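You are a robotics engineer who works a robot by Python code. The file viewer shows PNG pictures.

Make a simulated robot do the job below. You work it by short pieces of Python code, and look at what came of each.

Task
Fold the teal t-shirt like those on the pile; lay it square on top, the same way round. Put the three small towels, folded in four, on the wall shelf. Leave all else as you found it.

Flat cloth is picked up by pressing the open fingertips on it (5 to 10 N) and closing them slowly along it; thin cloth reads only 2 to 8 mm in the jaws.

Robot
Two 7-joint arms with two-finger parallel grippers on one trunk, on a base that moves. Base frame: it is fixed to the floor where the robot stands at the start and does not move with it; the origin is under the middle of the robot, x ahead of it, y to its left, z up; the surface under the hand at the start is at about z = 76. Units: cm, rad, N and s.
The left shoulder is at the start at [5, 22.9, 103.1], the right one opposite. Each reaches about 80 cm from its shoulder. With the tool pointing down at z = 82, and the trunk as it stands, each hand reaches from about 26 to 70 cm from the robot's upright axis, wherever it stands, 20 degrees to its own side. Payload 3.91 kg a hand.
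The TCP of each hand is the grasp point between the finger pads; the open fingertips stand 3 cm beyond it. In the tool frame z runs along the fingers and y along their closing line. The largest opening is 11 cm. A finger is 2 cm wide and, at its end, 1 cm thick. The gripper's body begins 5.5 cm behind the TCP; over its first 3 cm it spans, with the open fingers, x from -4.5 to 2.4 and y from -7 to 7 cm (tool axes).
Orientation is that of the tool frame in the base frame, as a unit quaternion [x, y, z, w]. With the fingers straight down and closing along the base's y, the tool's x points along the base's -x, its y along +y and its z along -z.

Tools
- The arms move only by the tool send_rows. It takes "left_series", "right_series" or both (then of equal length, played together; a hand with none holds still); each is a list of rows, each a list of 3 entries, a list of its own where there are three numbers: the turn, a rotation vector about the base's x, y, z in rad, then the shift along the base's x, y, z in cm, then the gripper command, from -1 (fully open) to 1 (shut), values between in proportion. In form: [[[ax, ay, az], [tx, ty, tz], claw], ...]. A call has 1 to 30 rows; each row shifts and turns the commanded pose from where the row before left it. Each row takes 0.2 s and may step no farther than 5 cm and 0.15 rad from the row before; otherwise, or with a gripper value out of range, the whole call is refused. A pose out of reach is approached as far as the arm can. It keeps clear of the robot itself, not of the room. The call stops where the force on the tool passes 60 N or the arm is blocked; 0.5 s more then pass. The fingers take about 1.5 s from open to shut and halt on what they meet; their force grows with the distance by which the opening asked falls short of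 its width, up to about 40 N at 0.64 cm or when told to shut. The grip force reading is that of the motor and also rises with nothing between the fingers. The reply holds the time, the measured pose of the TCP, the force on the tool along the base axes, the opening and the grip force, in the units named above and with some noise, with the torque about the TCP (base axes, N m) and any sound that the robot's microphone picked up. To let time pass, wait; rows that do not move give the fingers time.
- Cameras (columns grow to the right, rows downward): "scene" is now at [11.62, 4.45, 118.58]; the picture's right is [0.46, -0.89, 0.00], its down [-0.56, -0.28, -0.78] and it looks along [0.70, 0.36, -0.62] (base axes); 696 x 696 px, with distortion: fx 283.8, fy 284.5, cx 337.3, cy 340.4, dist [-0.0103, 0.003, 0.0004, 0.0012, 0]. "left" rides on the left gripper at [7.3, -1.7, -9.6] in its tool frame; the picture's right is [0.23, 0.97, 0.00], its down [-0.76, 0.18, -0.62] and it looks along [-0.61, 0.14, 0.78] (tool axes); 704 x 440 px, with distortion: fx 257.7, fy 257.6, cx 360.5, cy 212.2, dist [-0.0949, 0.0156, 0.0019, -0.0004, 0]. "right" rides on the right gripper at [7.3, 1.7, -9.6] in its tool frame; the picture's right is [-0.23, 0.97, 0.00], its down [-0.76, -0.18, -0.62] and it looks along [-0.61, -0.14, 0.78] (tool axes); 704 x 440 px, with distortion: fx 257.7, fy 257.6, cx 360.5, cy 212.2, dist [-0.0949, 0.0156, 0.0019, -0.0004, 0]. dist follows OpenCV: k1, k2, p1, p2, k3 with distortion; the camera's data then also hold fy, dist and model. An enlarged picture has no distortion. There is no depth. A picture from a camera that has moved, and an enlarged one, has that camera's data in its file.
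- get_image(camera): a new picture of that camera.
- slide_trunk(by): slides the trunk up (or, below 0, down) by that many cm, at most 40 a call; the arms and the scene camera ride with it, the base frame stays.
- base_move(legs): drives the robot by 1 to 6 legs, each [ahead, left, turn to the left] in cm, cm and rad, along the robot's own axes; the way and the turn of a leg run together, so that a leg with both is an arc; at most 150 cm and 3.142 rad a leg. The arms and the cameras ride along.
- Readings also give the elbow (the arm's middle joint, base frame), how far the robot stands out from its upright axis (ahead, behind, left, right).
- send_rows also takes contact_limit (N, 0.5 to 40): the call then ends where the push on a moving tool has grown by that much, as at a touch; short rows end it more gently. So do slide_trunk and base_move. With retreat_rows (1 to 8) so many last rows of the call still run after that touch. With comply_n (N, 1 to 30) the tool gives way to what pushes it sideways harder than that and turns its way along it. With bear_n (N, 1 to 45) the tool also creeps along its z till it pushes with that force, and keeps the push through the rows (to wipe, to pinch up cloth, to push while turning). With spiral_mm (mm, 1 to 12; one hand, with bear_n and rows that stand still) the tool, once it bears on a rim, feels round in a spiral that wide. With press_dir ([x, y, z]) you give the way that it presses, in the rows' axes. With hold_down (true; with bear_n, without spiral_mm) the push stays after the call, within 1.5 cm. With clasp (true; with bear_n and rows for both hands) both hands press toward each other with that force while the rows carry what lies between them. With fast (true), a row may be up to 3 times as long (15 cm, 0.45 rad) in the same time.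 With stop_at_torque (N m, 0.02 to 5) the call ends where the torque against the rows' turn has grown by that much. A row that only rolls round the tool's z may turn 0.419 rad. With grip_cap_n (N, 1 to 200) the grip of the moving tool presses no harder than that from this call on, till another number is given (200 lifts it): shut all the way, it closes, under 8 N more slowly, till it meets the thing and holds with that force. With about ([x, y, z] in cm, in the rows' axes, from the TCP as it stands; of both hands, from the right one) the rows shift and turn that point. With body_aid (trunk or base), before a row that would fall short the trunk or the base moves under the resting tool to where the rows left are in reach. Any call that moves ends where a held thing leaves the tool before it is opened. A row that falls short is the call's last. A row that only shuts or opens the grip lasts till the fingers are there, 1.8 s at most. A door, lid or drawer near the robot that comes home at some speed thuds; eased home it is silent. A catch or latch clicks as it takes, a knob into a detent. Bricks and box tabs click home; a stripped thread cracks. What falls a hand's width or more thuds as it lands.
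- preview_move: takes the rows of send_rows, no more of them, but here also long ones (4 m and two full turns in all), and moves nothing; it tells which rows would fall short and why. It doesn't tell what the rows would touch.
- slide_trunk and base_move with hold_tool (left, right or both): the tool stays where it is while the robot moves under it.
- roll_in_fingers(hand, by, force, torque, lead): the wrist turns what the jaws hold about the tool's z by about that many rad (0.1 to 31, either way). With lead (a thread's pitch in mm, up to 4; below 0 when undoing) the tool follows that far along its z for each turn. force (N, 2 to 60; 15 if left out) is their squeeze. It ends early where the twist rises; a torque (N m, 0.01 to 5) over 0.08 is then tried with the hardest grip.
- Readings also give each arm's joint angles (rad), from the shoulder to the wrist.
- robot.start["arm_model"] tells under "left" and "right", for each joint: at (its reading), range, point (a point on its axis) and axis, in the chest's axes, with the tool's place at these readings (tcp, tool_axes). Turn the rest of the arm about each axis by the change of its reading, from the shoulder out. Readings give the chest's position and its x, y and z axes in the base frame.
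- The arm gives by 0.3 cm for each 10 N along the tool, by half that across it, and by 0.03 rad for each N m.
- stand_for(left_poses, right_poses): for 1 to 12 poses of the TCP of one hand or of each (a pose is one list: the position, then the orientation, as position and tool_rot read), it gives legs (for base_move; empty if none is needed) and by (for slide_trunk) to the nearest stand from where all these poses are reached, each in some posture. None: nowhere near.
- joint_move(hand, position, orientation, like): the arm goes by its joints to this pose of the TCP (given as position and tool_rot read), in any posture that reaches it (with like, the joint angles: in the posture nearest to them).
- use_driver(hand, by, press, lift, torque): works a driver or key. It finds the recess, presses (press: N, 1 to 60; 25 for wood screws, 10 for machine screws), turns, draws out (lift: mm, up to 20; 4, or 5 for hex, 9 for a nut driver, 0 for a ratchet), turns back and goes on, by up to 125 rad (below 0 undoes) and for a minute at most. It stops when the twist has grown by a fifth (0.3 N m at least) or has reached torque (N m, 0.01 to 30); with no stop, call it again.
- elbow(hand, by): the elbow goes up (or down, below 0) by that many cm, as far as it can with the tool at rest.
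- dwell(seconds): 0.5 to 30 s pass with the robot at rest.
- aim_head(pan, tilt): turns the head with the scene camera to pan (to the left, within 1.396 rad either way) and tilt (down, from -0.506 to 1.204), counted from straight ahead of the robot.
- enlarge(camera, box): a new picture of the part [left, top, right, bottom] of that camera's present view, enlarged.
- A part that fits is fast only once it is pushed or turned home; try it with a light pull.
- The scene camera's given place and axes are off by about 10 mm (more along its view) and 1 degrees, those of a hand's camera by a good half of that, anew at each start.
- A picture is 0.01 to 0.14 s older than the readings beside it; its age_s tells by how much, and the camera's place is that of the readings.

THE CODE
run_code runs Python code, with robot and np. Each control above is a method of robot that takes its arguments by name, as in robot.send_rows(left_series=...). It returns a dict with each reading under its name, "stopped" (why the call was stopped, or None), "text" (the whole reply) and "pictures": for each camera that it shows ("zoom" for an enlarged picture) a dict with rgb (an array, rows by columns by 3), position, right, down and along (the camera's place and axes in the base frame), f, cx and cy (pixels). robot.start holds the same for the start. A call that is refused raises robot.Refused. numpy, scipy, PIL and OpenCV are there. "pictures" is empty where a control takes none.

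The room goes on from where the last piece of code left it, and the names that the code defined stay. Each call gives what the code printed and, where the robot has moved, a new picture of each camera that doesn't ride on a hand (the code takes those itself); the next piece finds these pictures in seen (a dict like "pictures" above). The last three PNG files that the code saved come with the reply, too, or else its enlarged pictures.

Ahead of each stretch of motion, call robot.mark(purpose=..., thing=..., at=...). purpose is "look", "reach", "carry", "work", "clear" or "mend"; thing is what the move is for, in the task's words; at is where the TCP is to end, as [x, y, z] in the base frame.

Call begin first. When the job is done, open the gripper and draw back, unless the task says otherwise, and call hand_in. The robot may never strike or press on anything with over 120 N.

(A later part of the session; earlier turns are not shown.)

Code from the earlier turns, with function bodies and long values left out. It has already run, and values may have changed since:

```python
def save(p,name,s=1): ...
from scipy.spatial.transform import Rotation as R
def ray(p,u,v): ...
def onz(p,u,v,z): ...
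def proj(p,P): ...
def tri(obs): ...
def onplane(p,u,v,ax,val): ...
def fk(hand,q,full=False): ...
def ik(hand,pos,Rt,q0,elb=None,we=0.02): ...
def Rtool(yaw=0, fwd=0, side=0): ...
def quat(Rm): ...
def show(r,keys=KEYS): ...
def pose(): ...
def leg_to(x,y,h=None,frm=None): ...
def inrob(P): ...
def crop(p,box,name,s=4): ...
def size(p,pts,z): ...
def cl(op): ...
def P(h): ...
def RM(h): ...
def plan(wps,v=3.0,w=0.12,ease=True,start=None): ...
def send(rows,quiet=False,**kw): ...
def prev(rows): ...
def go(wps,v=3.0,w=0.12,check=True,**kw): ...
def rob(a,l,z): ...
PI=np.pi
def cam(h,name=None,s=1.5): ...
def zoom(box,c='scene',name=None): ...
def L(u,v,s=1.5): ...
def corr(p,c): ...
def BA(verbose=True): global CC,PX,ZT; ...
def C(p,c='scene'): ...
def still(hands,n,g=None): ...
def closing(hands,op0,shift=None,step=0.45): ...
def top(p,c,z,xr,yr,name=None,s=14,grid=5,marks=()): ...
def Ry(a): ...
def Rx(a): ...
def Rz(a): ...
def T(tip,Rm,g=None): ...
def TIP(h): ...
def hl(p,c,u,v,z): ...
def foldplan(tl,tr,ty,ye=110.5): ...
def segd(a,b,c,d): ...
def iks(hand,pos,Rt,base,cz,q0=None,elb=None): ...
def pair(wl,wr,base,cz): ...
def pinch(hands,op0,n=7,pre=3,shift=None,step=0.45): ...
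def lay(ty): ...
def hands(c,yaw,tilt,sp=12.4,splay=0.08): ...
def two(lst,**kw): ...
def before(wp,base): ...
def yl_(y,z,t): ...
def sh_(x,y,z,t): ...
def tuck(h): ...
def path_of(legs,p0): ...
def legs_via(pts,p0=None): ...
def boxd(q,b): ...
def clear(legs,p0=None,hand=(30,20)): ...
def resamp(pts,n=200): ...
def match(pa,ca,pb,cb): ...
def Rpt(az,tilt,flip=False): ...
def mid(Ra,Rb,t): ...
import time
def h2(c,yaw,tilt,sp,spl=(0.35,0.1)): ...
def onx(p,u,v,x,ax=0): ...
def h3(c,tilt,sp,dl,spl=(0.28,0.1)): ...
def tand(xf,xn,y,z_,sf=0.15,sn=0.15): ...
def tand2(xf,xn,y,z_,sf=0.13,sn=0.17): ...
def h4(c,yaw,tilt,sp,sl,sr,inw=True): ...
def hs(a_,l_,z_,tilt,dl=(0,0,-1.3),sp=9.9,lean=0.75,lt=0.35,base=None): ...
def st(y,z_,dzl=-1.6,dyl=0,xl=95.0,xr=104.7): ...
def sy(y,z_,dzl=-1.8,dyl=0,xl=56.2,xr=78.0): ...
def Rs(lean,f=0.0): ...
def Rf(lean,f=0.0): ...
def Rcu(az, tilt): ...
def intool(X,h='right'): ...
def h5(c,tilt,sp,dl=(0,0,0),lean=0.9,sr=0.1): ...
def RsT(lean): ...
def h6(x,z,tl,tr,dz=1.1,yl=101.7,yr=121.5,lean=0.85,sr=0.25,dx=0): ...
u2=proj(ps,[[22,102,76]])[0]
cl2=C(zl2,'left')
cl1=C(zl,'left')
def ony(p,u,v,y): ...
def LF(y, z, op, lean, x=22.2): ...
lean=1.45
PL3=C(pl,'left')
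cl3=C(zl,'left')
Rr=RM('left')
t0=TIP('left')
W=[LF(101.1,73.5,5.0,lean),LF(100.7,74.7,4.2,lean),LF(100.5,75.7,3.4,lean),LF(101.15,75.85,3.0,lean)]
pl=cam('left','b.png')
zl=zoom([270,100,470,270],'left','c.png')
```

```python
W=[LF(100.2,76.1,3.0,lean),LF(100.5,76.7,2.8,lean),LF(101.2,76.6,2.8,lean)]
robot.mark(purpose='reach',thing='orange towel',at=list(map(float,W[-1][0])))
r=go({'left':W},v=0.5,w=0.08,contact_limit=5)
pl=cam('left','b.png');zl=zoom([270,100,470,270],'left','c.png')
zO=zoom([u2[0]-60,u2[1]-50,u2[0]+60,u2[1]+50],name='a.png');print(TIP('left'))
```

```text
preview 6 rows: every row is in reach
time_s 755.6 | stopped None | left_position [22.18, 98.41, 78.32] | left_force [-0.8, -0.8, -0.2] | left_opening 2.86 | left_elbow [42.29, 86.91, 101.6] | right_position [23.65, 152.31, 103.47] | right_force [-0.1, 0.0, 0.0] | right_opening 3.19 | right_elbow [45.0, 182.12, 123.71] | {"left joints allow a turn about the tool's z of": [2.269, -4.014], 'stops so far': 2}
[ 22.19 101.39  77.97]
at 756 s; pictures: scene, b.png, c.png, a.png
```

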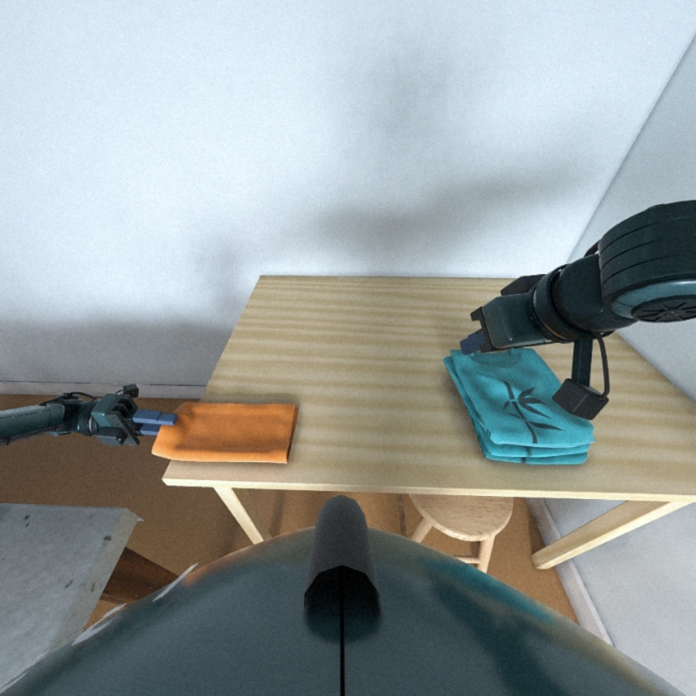

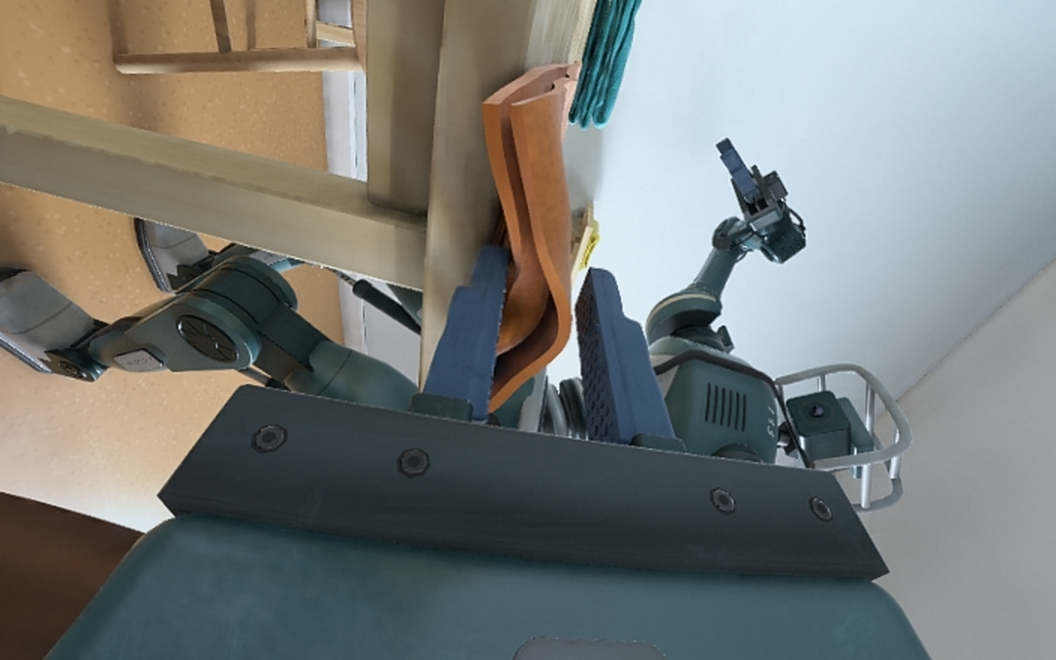

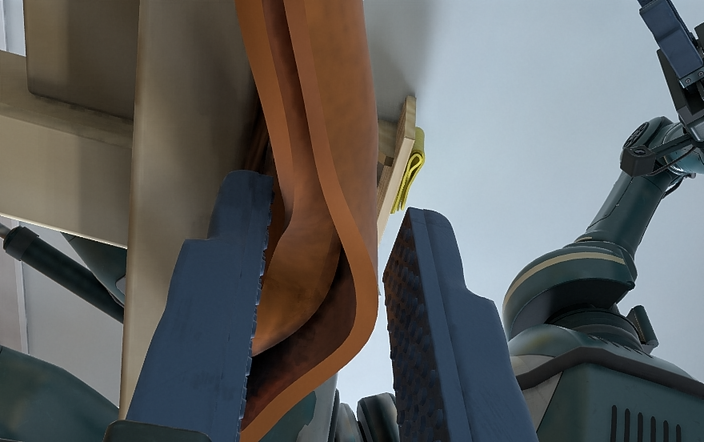

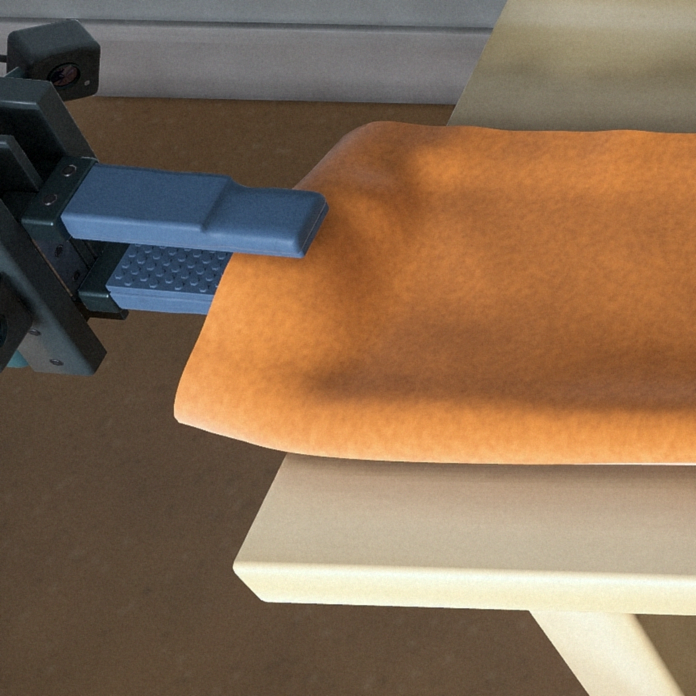

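```python
cl4=C(zl,'left');Rr=RM('left');t0=TIP('left')
def ontool(p,u,v,ax,val,h='left'):
    Rr=RM(h);o=Rr.T@(np.array(p['position'])-TIP(h));w=Rr.T@ray(p,u,v);return (o+w*(val-o[ax])/w[ax]).round(2)
for q in[(290,190),(287,225),(275,250),(262,278)]: print(q,ontool(cl4,*q,1,-1.25),ontool(cl4,*q,1,-1.0))
for q in[(340,215),(362,280),(368,320)]: print('top',q,[ontool(cl4,*q,0,x) for x in(1,0,-1)])
for q in[(1,-1.43,0),(-1,-1.43,0),(1,-1.43,-2),(-1,-1.43,-2),(1,-1.43,-3),(-1,-1.43,-3)]: print(q,proj(cl4,[t0+Rr@np.array(q)]).round())
cz4=C(zO)
for q in[(232,255),(222,285),(212,312),(297,188)]: print(q,[ontool(cz4,*q,1,y) for y in(-0.5,0.3)])
for q in[(1,1.43,0),(-1,1.43,0),(1,2.43,0),(-1,2.43,0)]: print(q,proj(cz4,[t0+Rr@np.array(q)]).round())
```

```text
(290, 190) [ 2.68 -1.25 -3.88] [ 0.59 -1.   -0.14]
(287, 225) [ 2.73 -1.25 -4.89] [ 0.66 -1.   -1.62]
(275, 250) [ 1.49 -1.25 -3.71] [-1.15 -1.    0.1 ]
(262, 278) [-0.54 -1.25 -1.83] [-4.1  -1.    2.83]
top (340, 215) [array([ 1.  , -0.04, -1.41]), array([0.  , 0.24, 0.28]), array([-1.  ,  0.52,  1.98])]
top (362, 280) [array([ 1.  ,  0.32, -3.37]), array([ 0.  ,  0.66, -1.98]), array([-1.  ,  0.99, -0.59])]
top (368, 320) [array([ 1.  ,  0.38, -4.39]), array([-0.  ,  0.72, -3.17]), array([-1.  ,  1.07, -1.94])]
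(1, -1.43, 0) [[274. 165.]]
(-1, -1.43, 0) [[257. 243.]]
(1, -1.43, -2) [[267. 216.]]
(-1, -1.43, -2) [[248. 299.]]
(1, -1.43, -3) [[262. 247.]]
(-1, -1.43, -3) [[243. 332.]]
(232, 255) [array([ 0.12, -0.5 , -3.51]), array([-0.32,  0.3 , -3.06])]
(222, 285) [array([-1.  , -0.5 , -3.29]), array([-1.43,  0.3 , -2.85])]
(212, 312) [array([-1.98, -0.5 , -3.13]), array([-2.39,  0.3 , -2.69])]
(297, 188) [array([ 2.91, -0.5 , -2.62]), array([ 2.42,  0.3 , -2.19])]
(1, 1.43, 0) [[334. 211.]]
(-1, 1.43, 0) [[307. 263.]]
(1, 2.43, 0) [[327. 194.]]
(-1, 2.43, 0) [[299. 247.]]
at 756 s; pictures: none, as the robot has not moved
```

```python
W=[LF(100.0,76.3,2.6,lean),LF(100.0,76.3,1.4,lean)]
robot.mark(purpose='reach',thing='orange towel',at=list(map(float,W[-1][0])))
r=go({'left':W},v=0.5,w=0.08,quiet=True)
zl=zoom([270,100,470,270],'left','b.png')
r=send(still(['left'],1,1.0))
zl=zoom([270,100,470,270],'left','c.png')
zO=zoom([u2[0]-60,u2[1]-50,u2[0]+60,u2[1]+50],name='a.png');print(TIP('left'))
```

```text
preview 5 rows: every row is in reach
time_s 757.9 | stopped None | left_position [22.21, 97.1, 77.45] | left_force [-1.0, -0.5, -0.2] | left_opening 0.48 | left_elbow [41.89, 87.79, 100.4] | right_position [23.66, 152.31, 103.47] | right_force [-0.4, 0.2, -0.1] | right_opening 3.19 | right_elbow [45.0, 182.12, 123.71] | {'left_mean force': [-0.98, -0.56, -0.15], 'right_mean force': [-0.33, 0.18, 0.0], "left joints allow a turn about the tool's z of": [2.269, -3.84], 'stops so far': 2}
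[ 22.21 100.08  77.08]
at 758 s; pictures: scene, b.png, c.png, a.png
```

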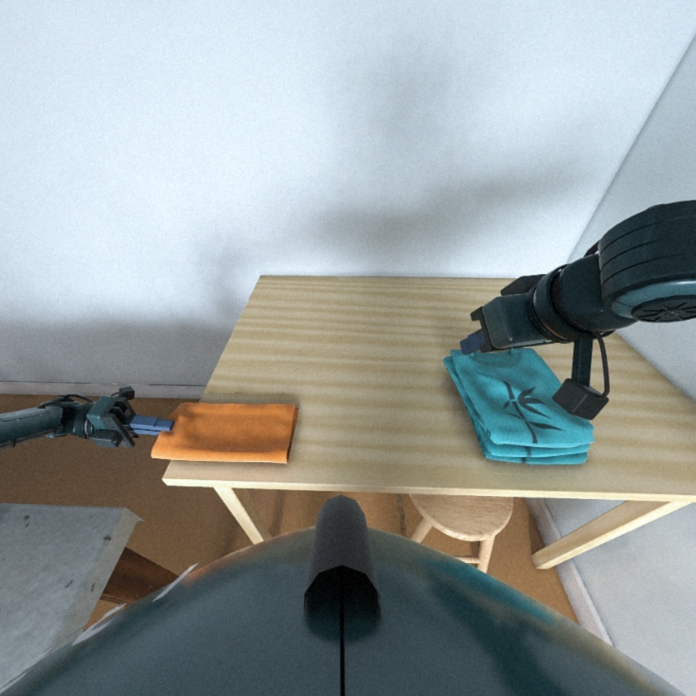

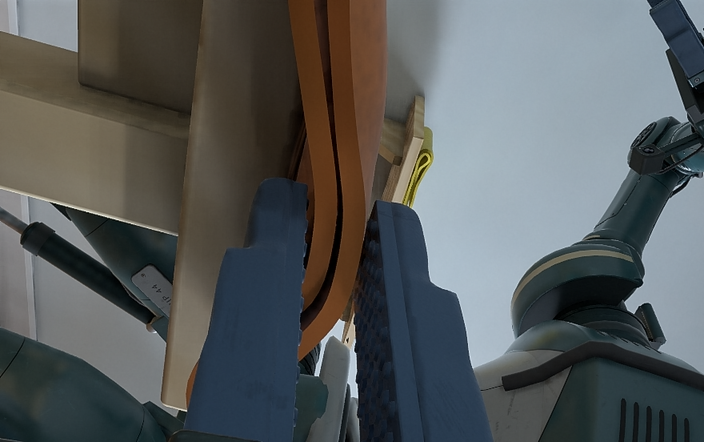

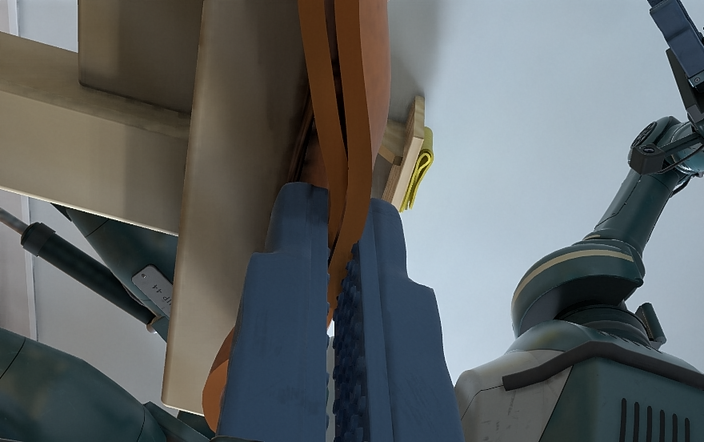

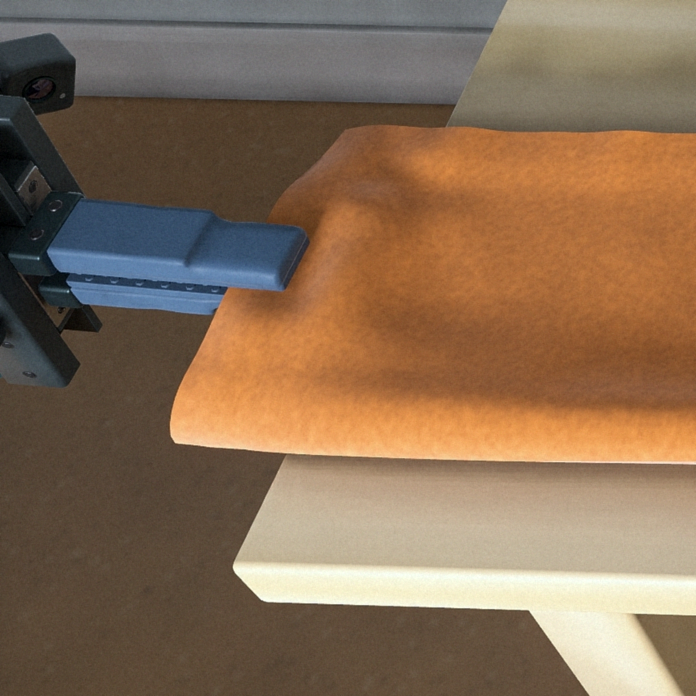

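```python
b=pose();hd=b[2]
def RLn_(az,lean): return Rpt(az,lean,True)
carry=rob(46,15.5,103.5)
W=[T((22.2,102.5,84),RLn_(PI/2,1.1)),T((22,109,93.5),RLn_(PI/2,0.7)),T((21,116,101),RLn_(PI/2,0.3)),
   T((19.5,117.5,103),Rz(PI/2)@RLn_(PI/2,0.15)),T(carry,Rtool(hd,0.0))]
print(carry,[round(R.from_matrix(W[i][1].T@W[i+1][1]).magnitude(),2) for i in range(4)])
prev(plan({'left':W},v=2.2,w=0.13))
bs=np.array([94,146.5,PI/2])
for tip,ln in(((78.5,200,116),0.0),((78.5,200,113),0.1),((90,200,100),-0.1),((80,200,93.4),0.55)):
    w=T(tip,Rs(ln))
    for q0 in(np.array([1.45,0,-1.56,1.1,1.2,-1.7,1.2]),np.array([1.45,0,-1.56,1.1,-1.9,1.7,-1.9])):
        a=iks('left',w[0],w[1],bs,127.1,q0=q0);print(tip,a['q'].round(2),a['el'].round(),round(a['err'],1),a['m'].round(2))
lg=legs_via([tuple(bs)]);pp=path_of(lg,b)
def at(p,a,l): return p[:2]+np.array([[np.cos(p[2]),-np.sin(p[2])],[np.sin(p[2]),np.cos(p[2])]])@[a,l]
print(lg);print(np.array([np.r_[p,at(p,52.5,15.5),at(p,19,-48),at(p,42,-18)] for p in pp[::4]]).round(1))
```

```text
[ 17.85 117.64 103.5 ] [0.4, 0.4, 1.58, 1.6]
preview 41 rows: left hand would fall short: row 18, 19, 20, 21 (row 18: joint 3, 7 at its end (1 is at the shoulder); short by 0.2 cm and 0.279 rad; another posture of the arm reaches the last pose; with body_aid the robot looks for a place from which the rows are in reach)
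(78.5, 200, 116) [ 1.61  0.49 -1.27  1.34  1.53 -1.89  0.85] [ 58. 180. 129.] 0.0 0.12
(78.5, 200, 116) [ 1.62  0.49 -1.28  1.34 -1.6   1.88 -2.29] [ 58. 180. 129.] 0.0 0.13
(78.5, 200, 113) [ 1.52  0.55 -1.24  1.39  1.54 -1.79  0.84] [ 57. 179. 126.] 0.0 0.22
(78.5, 200, 113) [ 1.53  0.55 -1.26  1.39 -1.59  1.78 -2.3 ] [ 56. 179. 127.] 0.0 0.23
(90, 200, 100) [ 1.4   0.16 -1.47  1.17  1.33 -1.66  0.99] [ 68. 182. 122.] 0.0 0.35
(90, 200, 100) [ 1.41  0.16 -1.48  1.17 -1.79  1.65 -2.15] [ 68. 182. 122.] 0.0 0.36
(80, 200, 93.4) [ 1.02  0.65 -1.14  1.31  1.62 -1.24  0.48] [ 54. 174. 114.] 0.0 0.76
(80, 200, 93.4) [ 1.03  0.65 -1.16  1.31 -1.51  1.24 -2.66] [ 54. 174. 115.] 0.0 0.34
[[-14.645407167449953, -33.614083959621524, -1.5923889803846896]]
[[ 63.5 134.1  -3.1  11.3 117.5  43.5 181.7  21.1 151.2]
 [ 65.2 137.4  -3.3  11.  129.2  52.9 187.6  26.  161. ]
 [ 67.3 140.4  -3.4  12.6 140.9  63.2 191.8  32.4 169.9]
 [ 69.9 142.9  -3.6  15.9 152.2  74.  194.4  40.1 177.6]
 [ 72.9 145.1  -3.8  21.1 162.7  85.1 195.2  49.  184. ]
 [ 76.1 146.7  -3.9  27.8 172.4  96.1 194.3  58.7 189. ]
 [ 79.6 147.8  -4.1  36.  180.8 106.9 191.7  69.1 192.3]
 [ 83.3 148.4  -4.2  45.4 187.9 117.2 187.3  79.9 193.9]
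 [ 86.9 148.3  -4.4  55.8 193.3 126.6 181.4  90.9 193.8]
 [ 90.5 147.7  -4.6  66.9 197.1 134.9 174.1 101.6 192. ]
 [ 94.  146.5  -4.7  78.5 199.  142.  165.5 112.  188.5]]
at 758 s; pictures: scene
```

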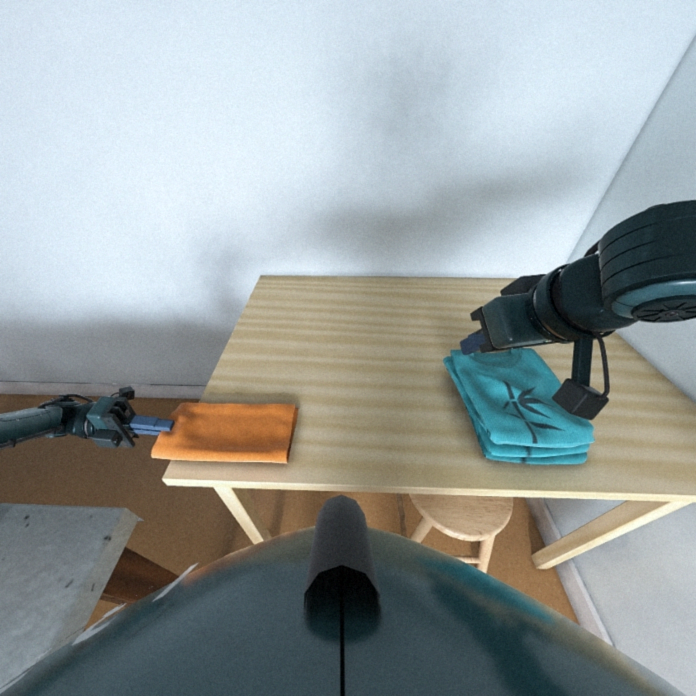

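```python
W=[T((22.2,102.5,84),RLn_(PI/2,1.1)),T((22,109,93.5),RLn_(PI/2,0.7)),T((21,116,101),RLn_(PI/2,0.3)),
   T((19.5,117.5,103),Rx(0.2)@Rz(-PI/2)@RLn_(PI/2,0.0)),T(carry,Rx(0.1)@Rtool(hd,0.0))]
rows=plan({'left':W},v=2.2,w=0.13)
assert prev(rows)
robot.mark(purpose='carry',thing='orange towel',at=list(map(float,W[-1][0])))
n1=6
r=send({'left':rows['left'][:n1]})
zl=zoom([250,40,490,270],'left','c.png')
print(r['left_opening'])
if 0.4<r['left_opening']<0.7:
    r=send({'left':rows['left'][n1:]})
    ps=cam('scene');u2=proj(ps,[[18,117,92]])[0]
    zO=zoom([u2[0]-100,u2[1]-100,u2[0]+100,u2[1]+100],name='a.png');pl=cam('left','b.png')
```

```text
preview 40 rows: every row is in reach
time_s 759.6 | stopped None | left_position [22.18, 101.55, 88.51] | left_force [-0.9, -0.4, -0.5] | left_opening 0.48 | left_elbow [48.82, 81.39, 112.29] | right_position [23.65, 152.31, 103.47] | right_force [-0.4, -0.1, 0.0] | right_opening 3.19 | right_elbow [45.0, 182.12, 123.71] | {"left joints allow a turn about the tool's z of": [2.793, -3.316], 'stops so far': 2}
0.48
time_s 766.4 | stopped None | left_position [18.33, 117.25, 106.41] | left_force [-1.1, -0.6, -0.3] | left_opening 0.46 | left_elbow [37.02, 91.7, 122.59] | right_position [23.66, 152.31, 103.48] | right_force [-0.3, 0.1, 0.0] | right_opening 3.19 | right_elbow [45.0, 182.12, 123.71] | {"left joints allow a turn about the tool's z of": [1.222, -5.061], 'stops so far': 2}
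time_s 767.5 | stopped None | left_position [17.86, 117.28, 106.43] | left_force [-1.2, -0.7, -0.3] | left_opening 0.46 | left_elbow [36.59, 91.99, 122.19] | right_position [23.66, 152.31, 103.47] | right_force [-0.3, 0.1, -0.1] | right_opening 3.19 | right_elbow [45.01, 182.12, 123.81] | {"left joints allow a turn about the tool's z of": [0.873, -5.411], 'stops so far': 2}
at 768 s; pictures: scene, c.png, a.png, b.png
```

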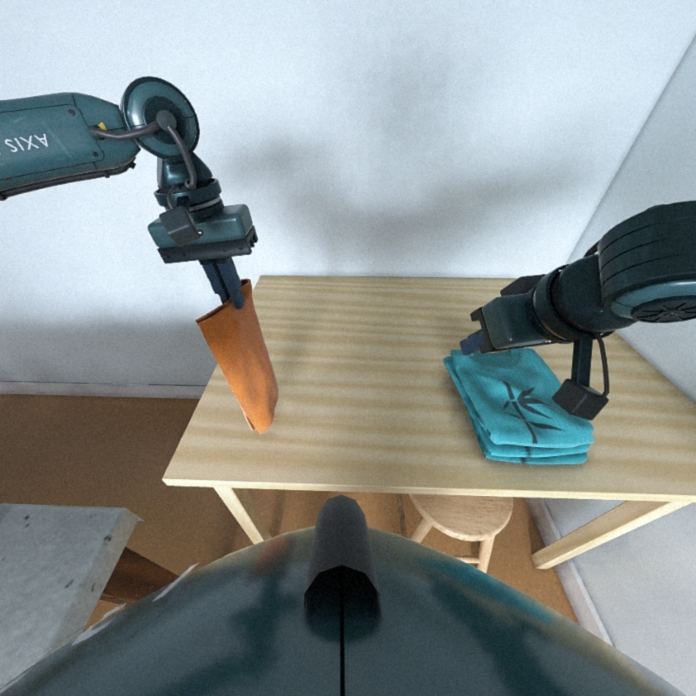

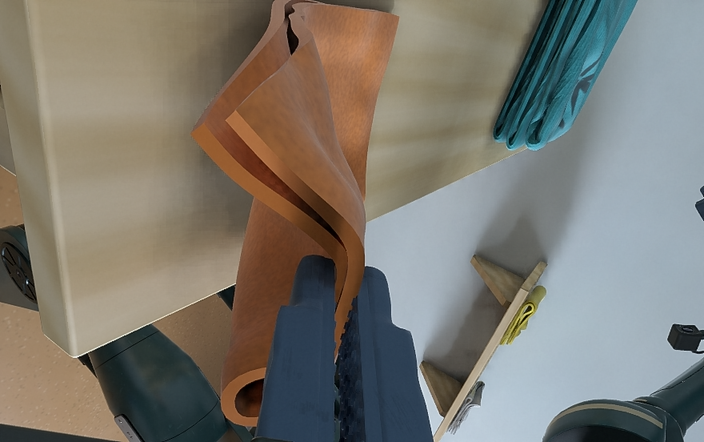

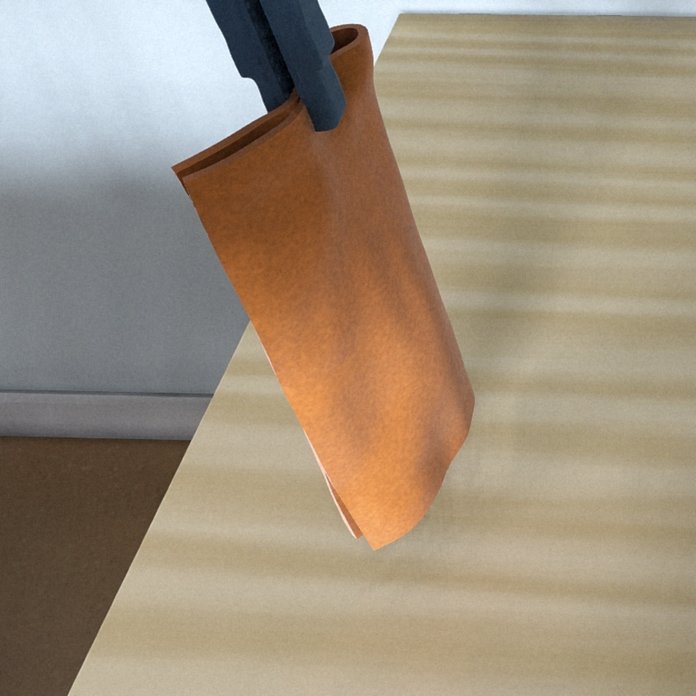

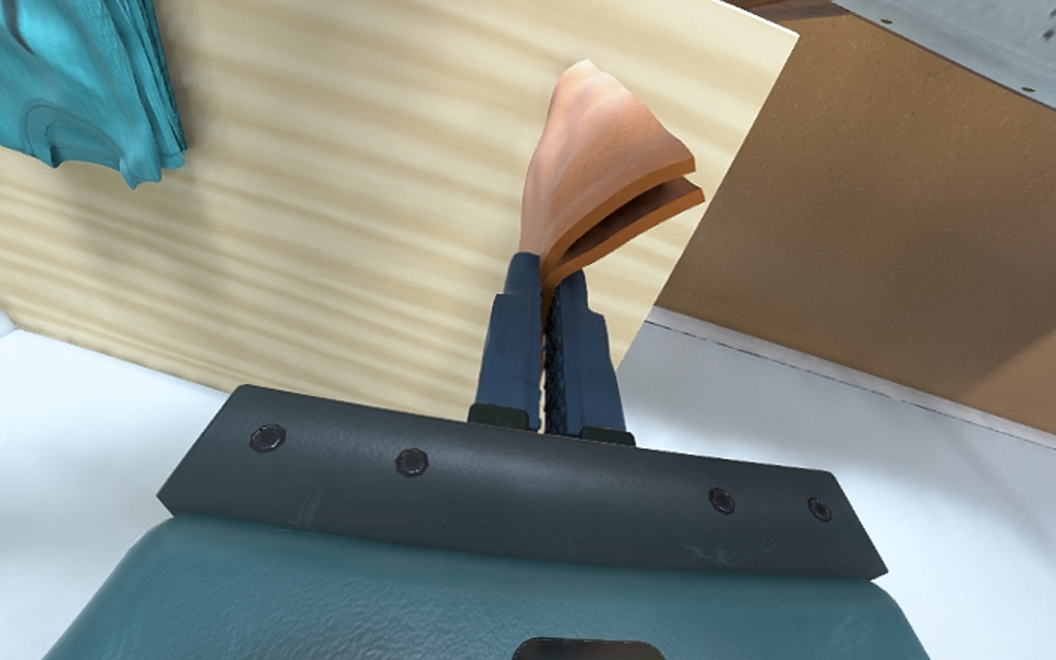

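```python
robot.mark(purpose='carry',thing='orange towel',at=[78.5,193.5,121.4])
r=robot.slide_trunk(by=15);show(r,['time_s','stopped','left_position','left_opening','chest position'])
lg=legs_via([(94,147.3,PI/2)])
r=robot.base_move(legs=lg);show(r)
time.sleep(1.5)
ps=cam('scene');u2=proj(ps,[[82,198,100]])[0]
zO=zoom([u2[0]-130,u2[1]-120,u2[0]+130,u2[1]+100],name='a.png');pl=cam('left','b.png');pr=cam('right','c.png');print(TIP('left'),TIP('right'))
```

```text
time_s 770.3 | stopped None | left_position [17.85, 117.29, 121.35] | left_opening 0.46 | chest position [63.75, 133.69, 127.17] | {'stops so far': 2}
time_s 774.9 | stopped None | left_position [78.79, 193.71, 121.44] | left_tool_rot [0.71, -0.702, 0.037, -0.037] | left_force [-0.7, 1.2, -0.2] | left_opening 0.48 | left_joint angles [1.997, 0.689, -1.73, 1.681, -1.175, 1.564, -2.157] | left_elbow [53.19, 175.3, 137.3] | right_position [113.73, 187.4, 118.48] | right_tool_rot [0.734, -0.611, -0.228, -0.188] | right_force [-0.2, 0.8, -0.1] | right_opening 3.19 | right_joint angles [2.377, 1.04, -2.143, 2.423, 1.367, -1.138, 1.237] | right_elbow [143.19, 165.6, 138.81] | robot x, y, heading [94.39, 147.74, 1.578] | stands out [51.0, 30.0, 48.0, 55.0] | chest position [94.53, 147.59, 127.17] | head pan, tilt [0.002, 0.702] | {'stops so far': 2, 'cut short': 'leg 1'}
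[ 79.1  193.71 118.46] [113.41 189.06 116.  ]
at 777 s; pictures: scene, a.png, b.png, c.png
```

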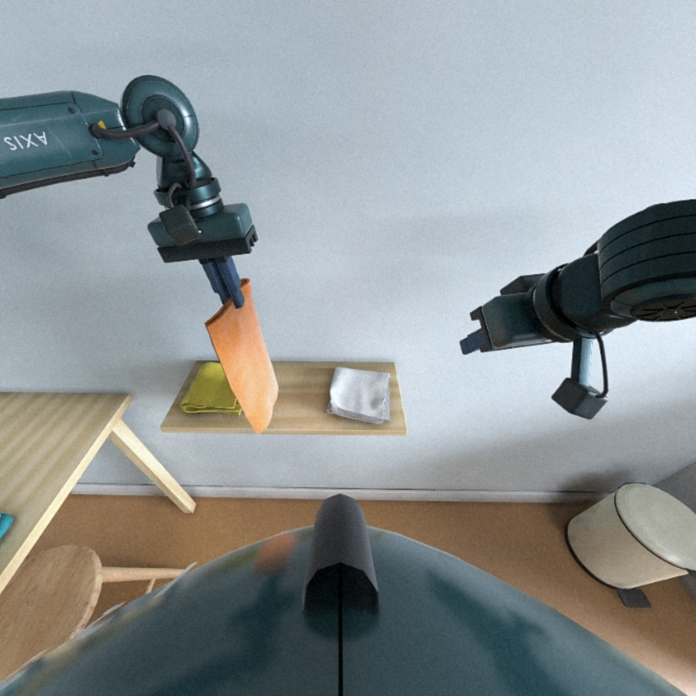

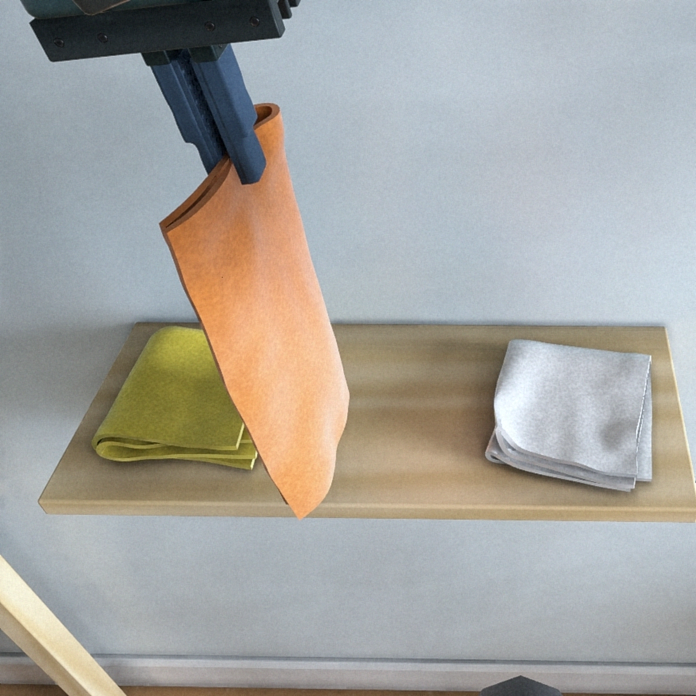

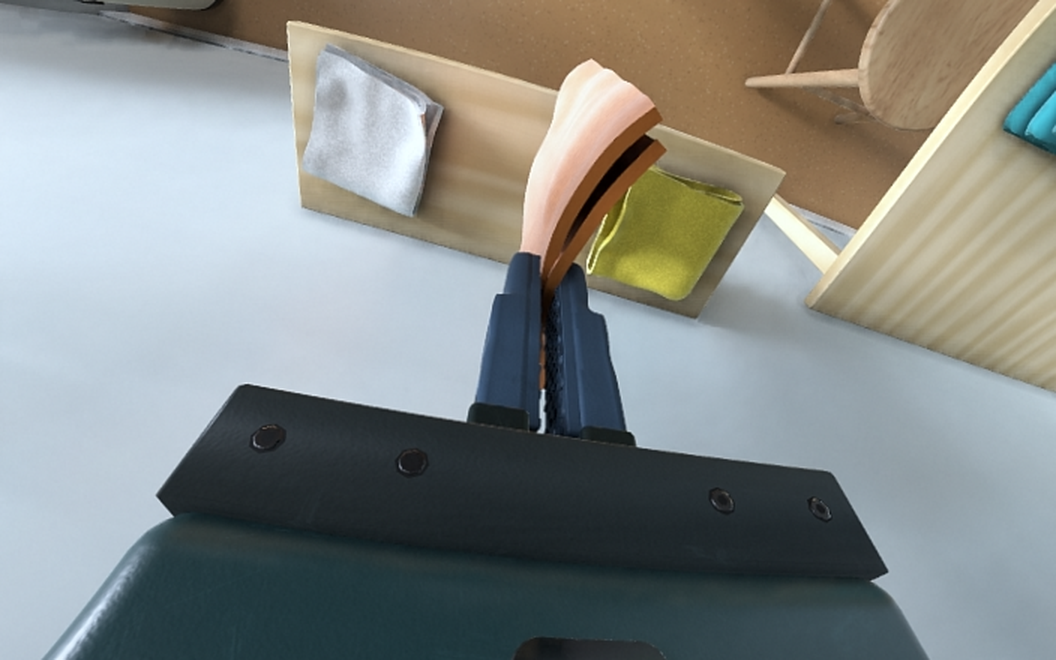

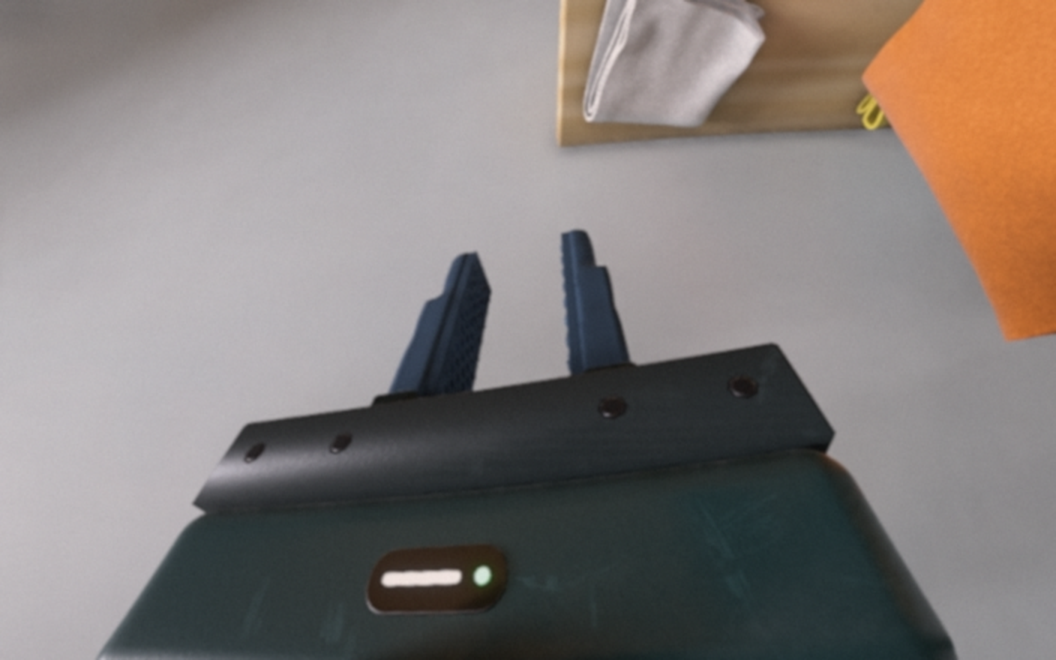

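```python
print(r['text'][:900])
cz=C(zO);PL=C(pl,'left');PR=C(pr,'right')
print('front bottom',tri([(cz,301,518),(PL,*L(590,59))]))
print('back bottom',tri([(cz,350,398),(PR,*L(863,77))]))
print('back top',tri([(cz,275,104),(PR,*L(1008,338))]))
print('front top',tri([(cz,164,228),(PL,*L(660,118))]))
print('yellow',onz(cz,252,469,90.4).round(1),onz(PL,*L(590,273),91).round(1))
print('white',onz(cz,485,457,90.8).round(1),onz(PL,*L(443,107),90.8).round(1),onz(PL,*L(415,216),91).round(1))
print('shelf',[onz(cz,*q,90.05).round(1) for q in[(38,500),(137,322),(665,326)]],[onz(PL,*L(*q),90.05).round(1) for q in[(784,170),(698,317),(302,206),(288,22)]])
```

```text
time_s: 774.9
left_position: [78.79, 193.71, 121.44]
left_tool_rot: [0.71, -0.702, 0.037, -0.037]
left_force: [-0.7, 1.2, -0.2]
left_wrist_torque: [-0.14, -0.11, 0.09]
left_opening: 0.48
left_gripper_force: 40.1
left_joint angles: [1.997, 0.689, -1.73, 1.681, -1.175, 1.564, -2.157]
left_elbow: [53.19, 175.3, 137.3]
right_position: [113.73, 187.4, 118.48]
right_tool_rot: [0.734, -0.611, -0.228, -0.188]
right_force: [-0.2, 0.8, -0.1]
right_wrist_torque: [-0.1, -0.04, -0.06]
right_opening: 3.19
right_gripper_force: 0.1
right_joint angles: [2.377, 1.04, -2.143, 2.423, 1.367, -1.138, 1.237]
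right_elbow: [143.19, 165.6, 138.81]
trunk travel left (down, up): [-49.2, 1.1]
robot x, y, heading: [94.39, 147.74, 1.578]
stands out: [51.0, 30.0, 48.0, 55.0]
chest position: [94.53, 147.59, 127.17]
chest axes: [[-0.0073, 1.0, 0.0001], [-1.0, -0.0073, 0.0002], [0.0002, -0.0001, 1.0]]
head pan, tilt: [0.0
front bottom (array([ 79.36, 187.12,  94.83]), [0.05985509491008346, 0.05985509491007145])
back bottom (array([ 80.91, 198.28,  95.6 ]), [1.0062290560304965, 1.0062290560304363])
back top (array([ 79.89, 199.06, 120.49]), [0.407437105863008, 0.40743710586303367])
front top (array([ 77.54, 187.26, 120.06]), [0.09604077192501913, 0.09604077192501673])
yellow [ 73.  193.9  90.4] [ 72.6 207.8  91. ]
white [ 91.5 195.1  90.8] [ 91.8 194.6  90.8] [ 93.6 206.8  91. ]
shelf [array([ 57.1, 191. ,  90.1]), array([ 57.2, 210.3,  90.1]), array([108.2, 210.8,  90. ])] [array([ 57.7, 190.9,  90. ]), array([ 57.4, 210.1,  90. ]), array([108.1, 209.8,  90. ]), array([107.9, 190.6,  90. ])]
at 777 s; pictures: none, as the robot has not moved
```

```python
print(r['text'][900:])
YT=200.4
W0=[T((76.2,YT,116.2),Rs(0.1,0.04))]
W=[T((77.5,YT,113.5),Rs(0.08,0.03)),T((83.6,YT,107.7),Rs(0.0,0.0)),T((89.7,YT,101.6),Rs(-0.1,0.0))]
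fin=T((79.0,YT,93.3),Rs(0.55))
assert prev(plan({'left':W0+W+[fin]},v=1.5,w=0.1))
robot.mark(purpose='carry',thing='orange towel',at=list(map(float,W0[0][0])))
r=go({'left':W0},v=1.2,w=0.1,quiet=True)
time.sleep(2)
u2=proj(ps,[[82,198,97]])[0]
z0=zoom([u2[0]-90,u2[1]-90,u2[0]+90,u2[1]+70],name='c.png')
robot.mark(purpose='work',thing='orange towel',at=list(map(float,W[-1][0])))
r=go({'left':W},v=1.1,w=0.1)
zO=zoom([u2[0]-90,u2[1]-90,u2[0]+90,u2[1]+70],name='a.png');pl=cam('left','b.png');pr=cam('right')
```

```text
02, 0.702]
stops so far: 2
cut short: leg 1
preview 30 rows: every row is in reach
preview 8 rows: every row is in reach
preview 20 rows: every row is in reach
time_s 785.0 | stopped None | left_position [89.98, 200.4, 104.57] | left_force [-0.8, 1.0, 0.0] | left_opening 0.48 | left_elbow [68.11, 183.11, 130.09] | right_position [113.72, 187.41, 118.48] | right_force [-0.2, 0.8, 0.0] | right_opening 3.19 | right_elbow [143.19, 165.6, 138.81] | {"left joints allow a turn about the tool's z of": [0.873, -5.236], 'stops so far': 2}
at 785 s; pictures: scene, c.png, a.png, b.png
```

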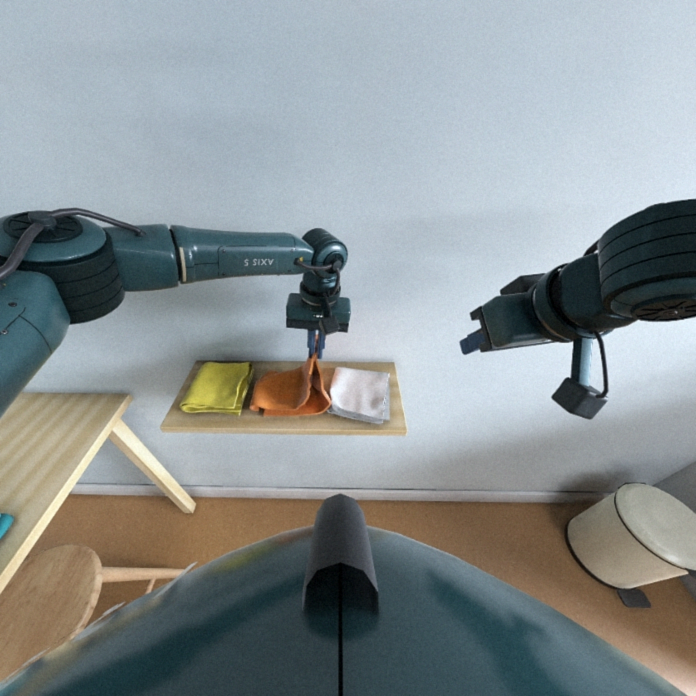

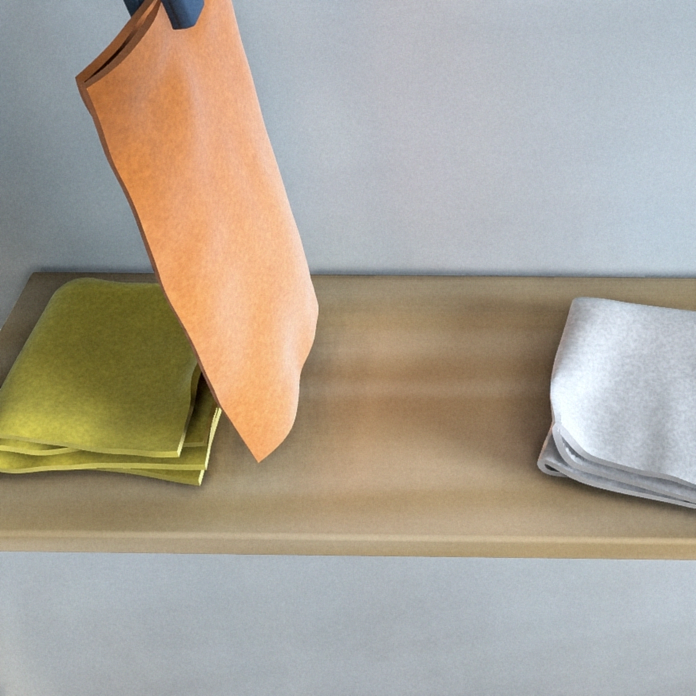

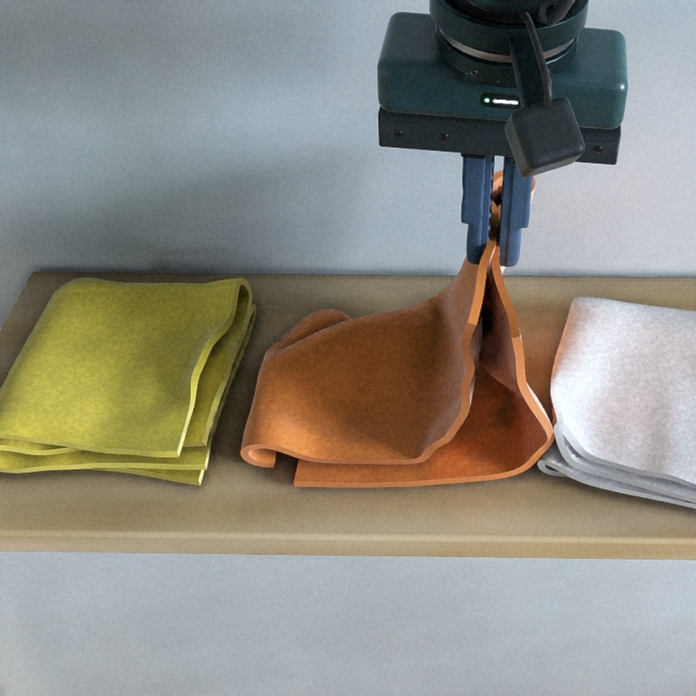

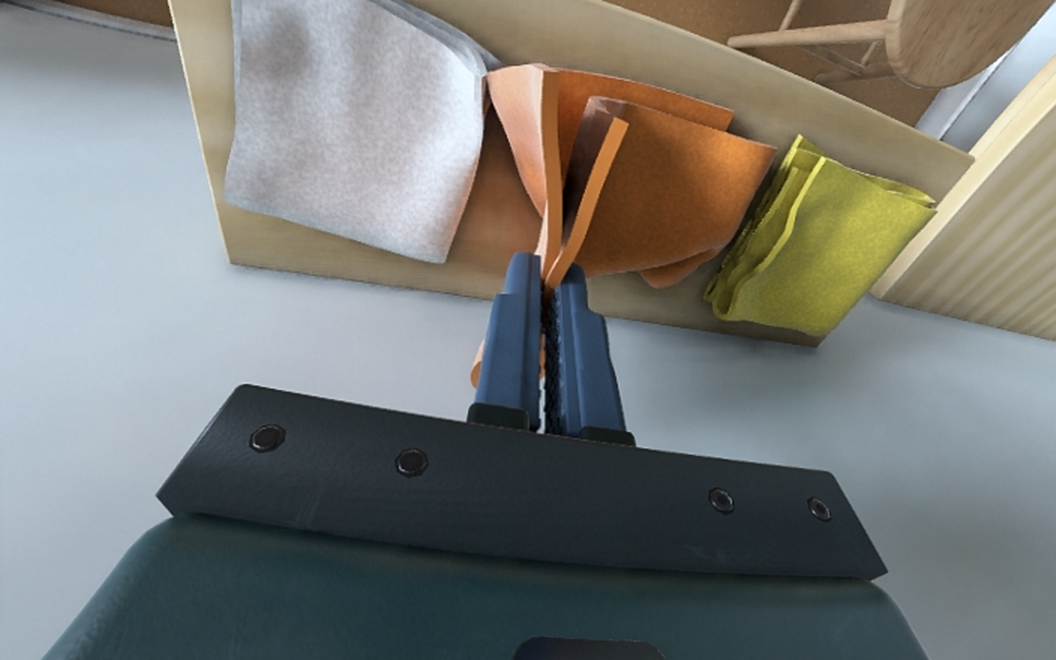

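```python
cz0=C(z0)
print(ony(cz0,260,462,193.8).round(1),ony(cz0,316,322,205.8).round(1),ony(cz0,300,385,201).round(1))
W=[T((85,YT,108.0),Rs(0.0,0.0)),T((79.5,YT,114.5),Rs(0.1,0.03)),T((74.6,YT,115.6),Rs(0.2,0.03))]
robot.mark(purpose='mend',thing='orange towel',at=list(map(float,W[-1][0])))
r=go({'left':W},v=1.3,w=0.1)
time.sleep(2.5)
zO=zoom([u2[0]-90,u2[1]-90,u2[0]+90,u2[1]+70],name='a.png');pl=cam('left','b.png');pr=cam('right','c.png')
```

```text
[ 76.8 193.8  92.7] [ 77.1 205.8  90.6] [ 77.  201.   90.3]
preview 19 rows: every row is in reach
time_s 789.3 | stopped None | left_position [73.99, 200.31, 118.53] | left_force [-0.7, 0.7, -0.3] | left_opening 0.48 | left_elbow [52.3, 175.69, 134.11] | right_position [113.72, 187.4, 118.49] | right_force [-0.1, 0.7, 0.0] | right_opening 3.19 | right_elbow [143.19, 165.5, 138.7] | {"left joints allow a turn about the tool's z of": [0.524, -5.76], 'stops so far': 2}
at 791 s; pictures: scene, a.png, b.png, c.png
```

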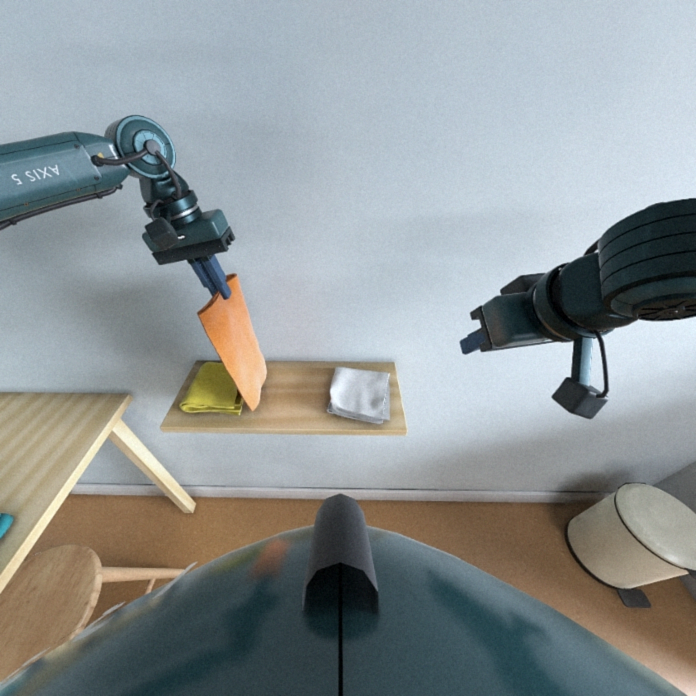

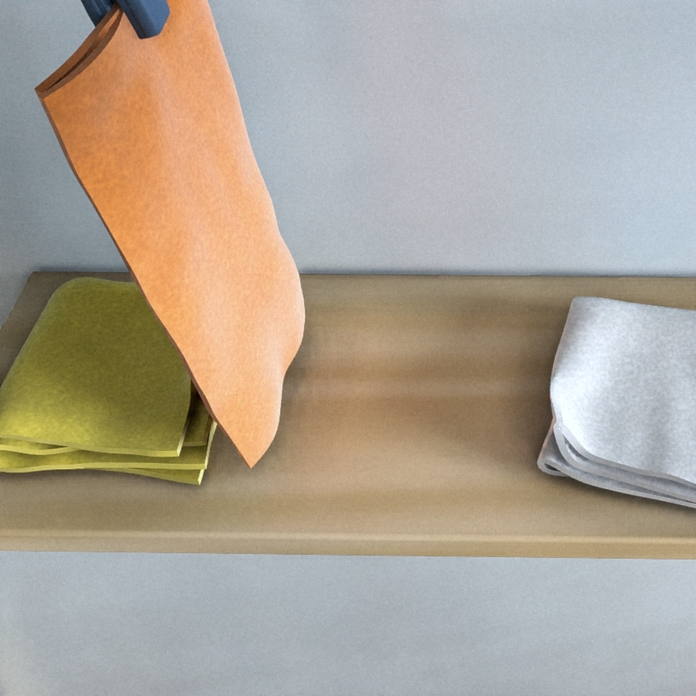

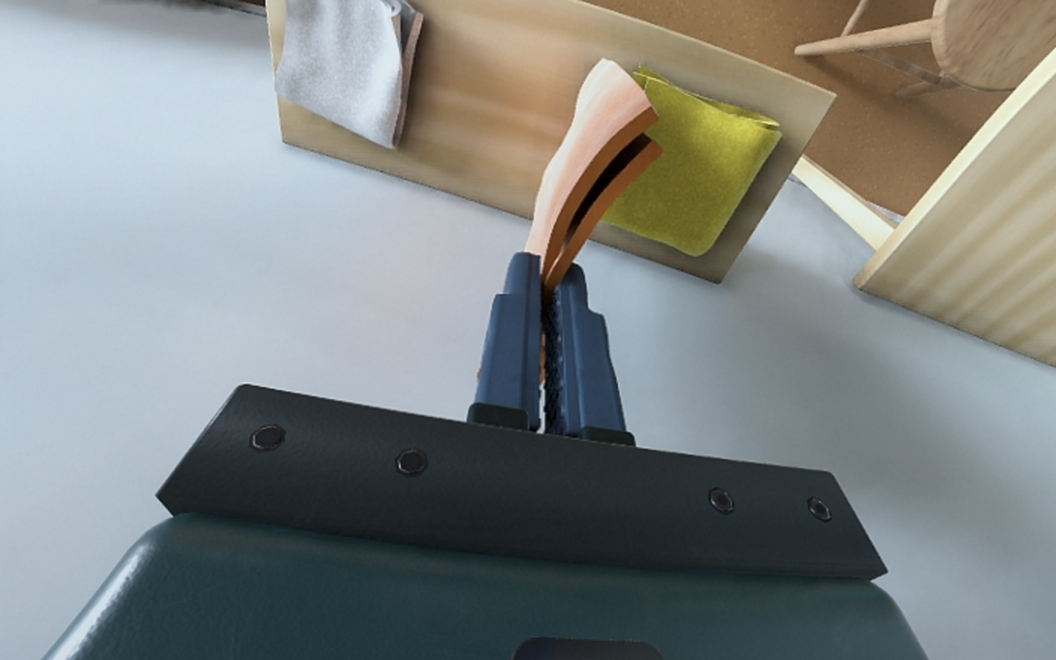

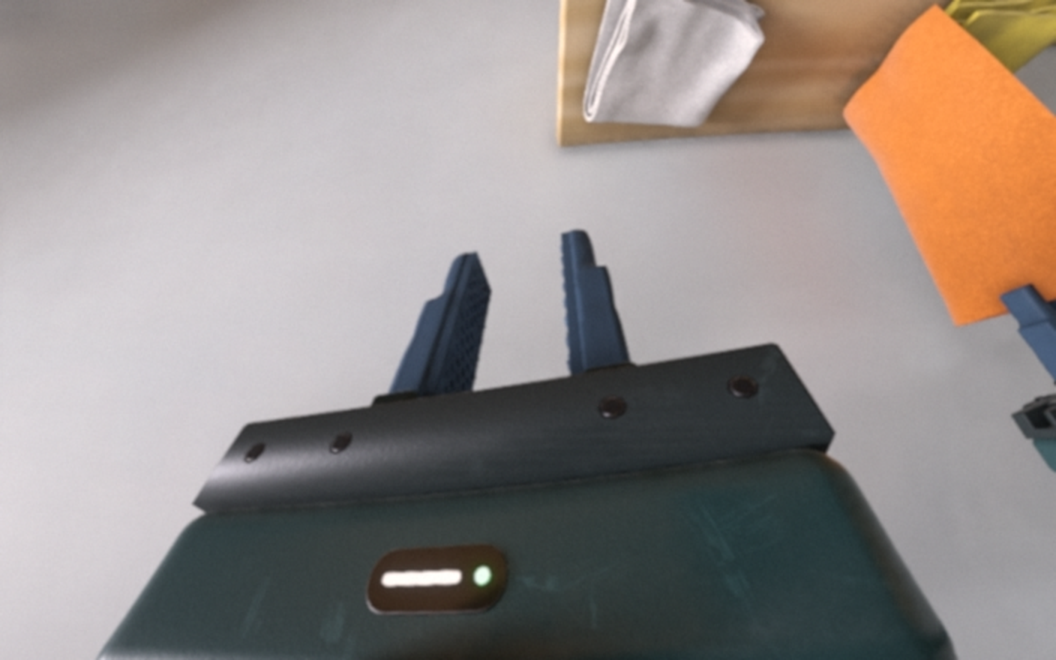

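```python
cz=C(zO);PL=C(pl,'left');PR=C(pr,'right')
print(tri([(cz,251,467),(PL,*L(604,58))]),tri([(PL,*L(604,58)),(PR,*L(936,5))]))
print(tri([(cz,303,325),(PR,*L(844,113))]))
for y in(205,206,207): print(ony(PR,*L(844,113),y).round(1))
for x in(75,76,77): print(onx(PR,*L(844,113),x).round(1),onx(PR,*L(936,5),x).round(1),onx(PR,*L(885,62),x).round(1))
print(TIP('left'))
```

```text
(array([ 76.  , 194.33,  91.47]), [0.05628877176543961, 0.056288771765429776]) (array([ 76.03, 194.46,  93.2 ]), [0.19815801718482015, 0.1981580171848756])
(array([ 77.34, 204.22,  93.76]), [1.2072888270516013, 1.2072888270516204])
[ 77.7 205.   94.7]
[ 76.4 206.   93.7]
[ 75.2 207.   92.8]
[ 75.  207.2  92.6] [ 75.  195.2  92.3] [ 75.  200.8  92.3]
[ 76.  206.4  93.4] [ 76.  194.7  93.1] [ 76.  200.1  93. ]
[ 77.  205.5  94.2] [ 77.  194.2  93.9] [ 77.  199.5  93.8]
[ 74.58 200.41 115.59]
at 791 s; pictures: none, as the robot has not moved
```

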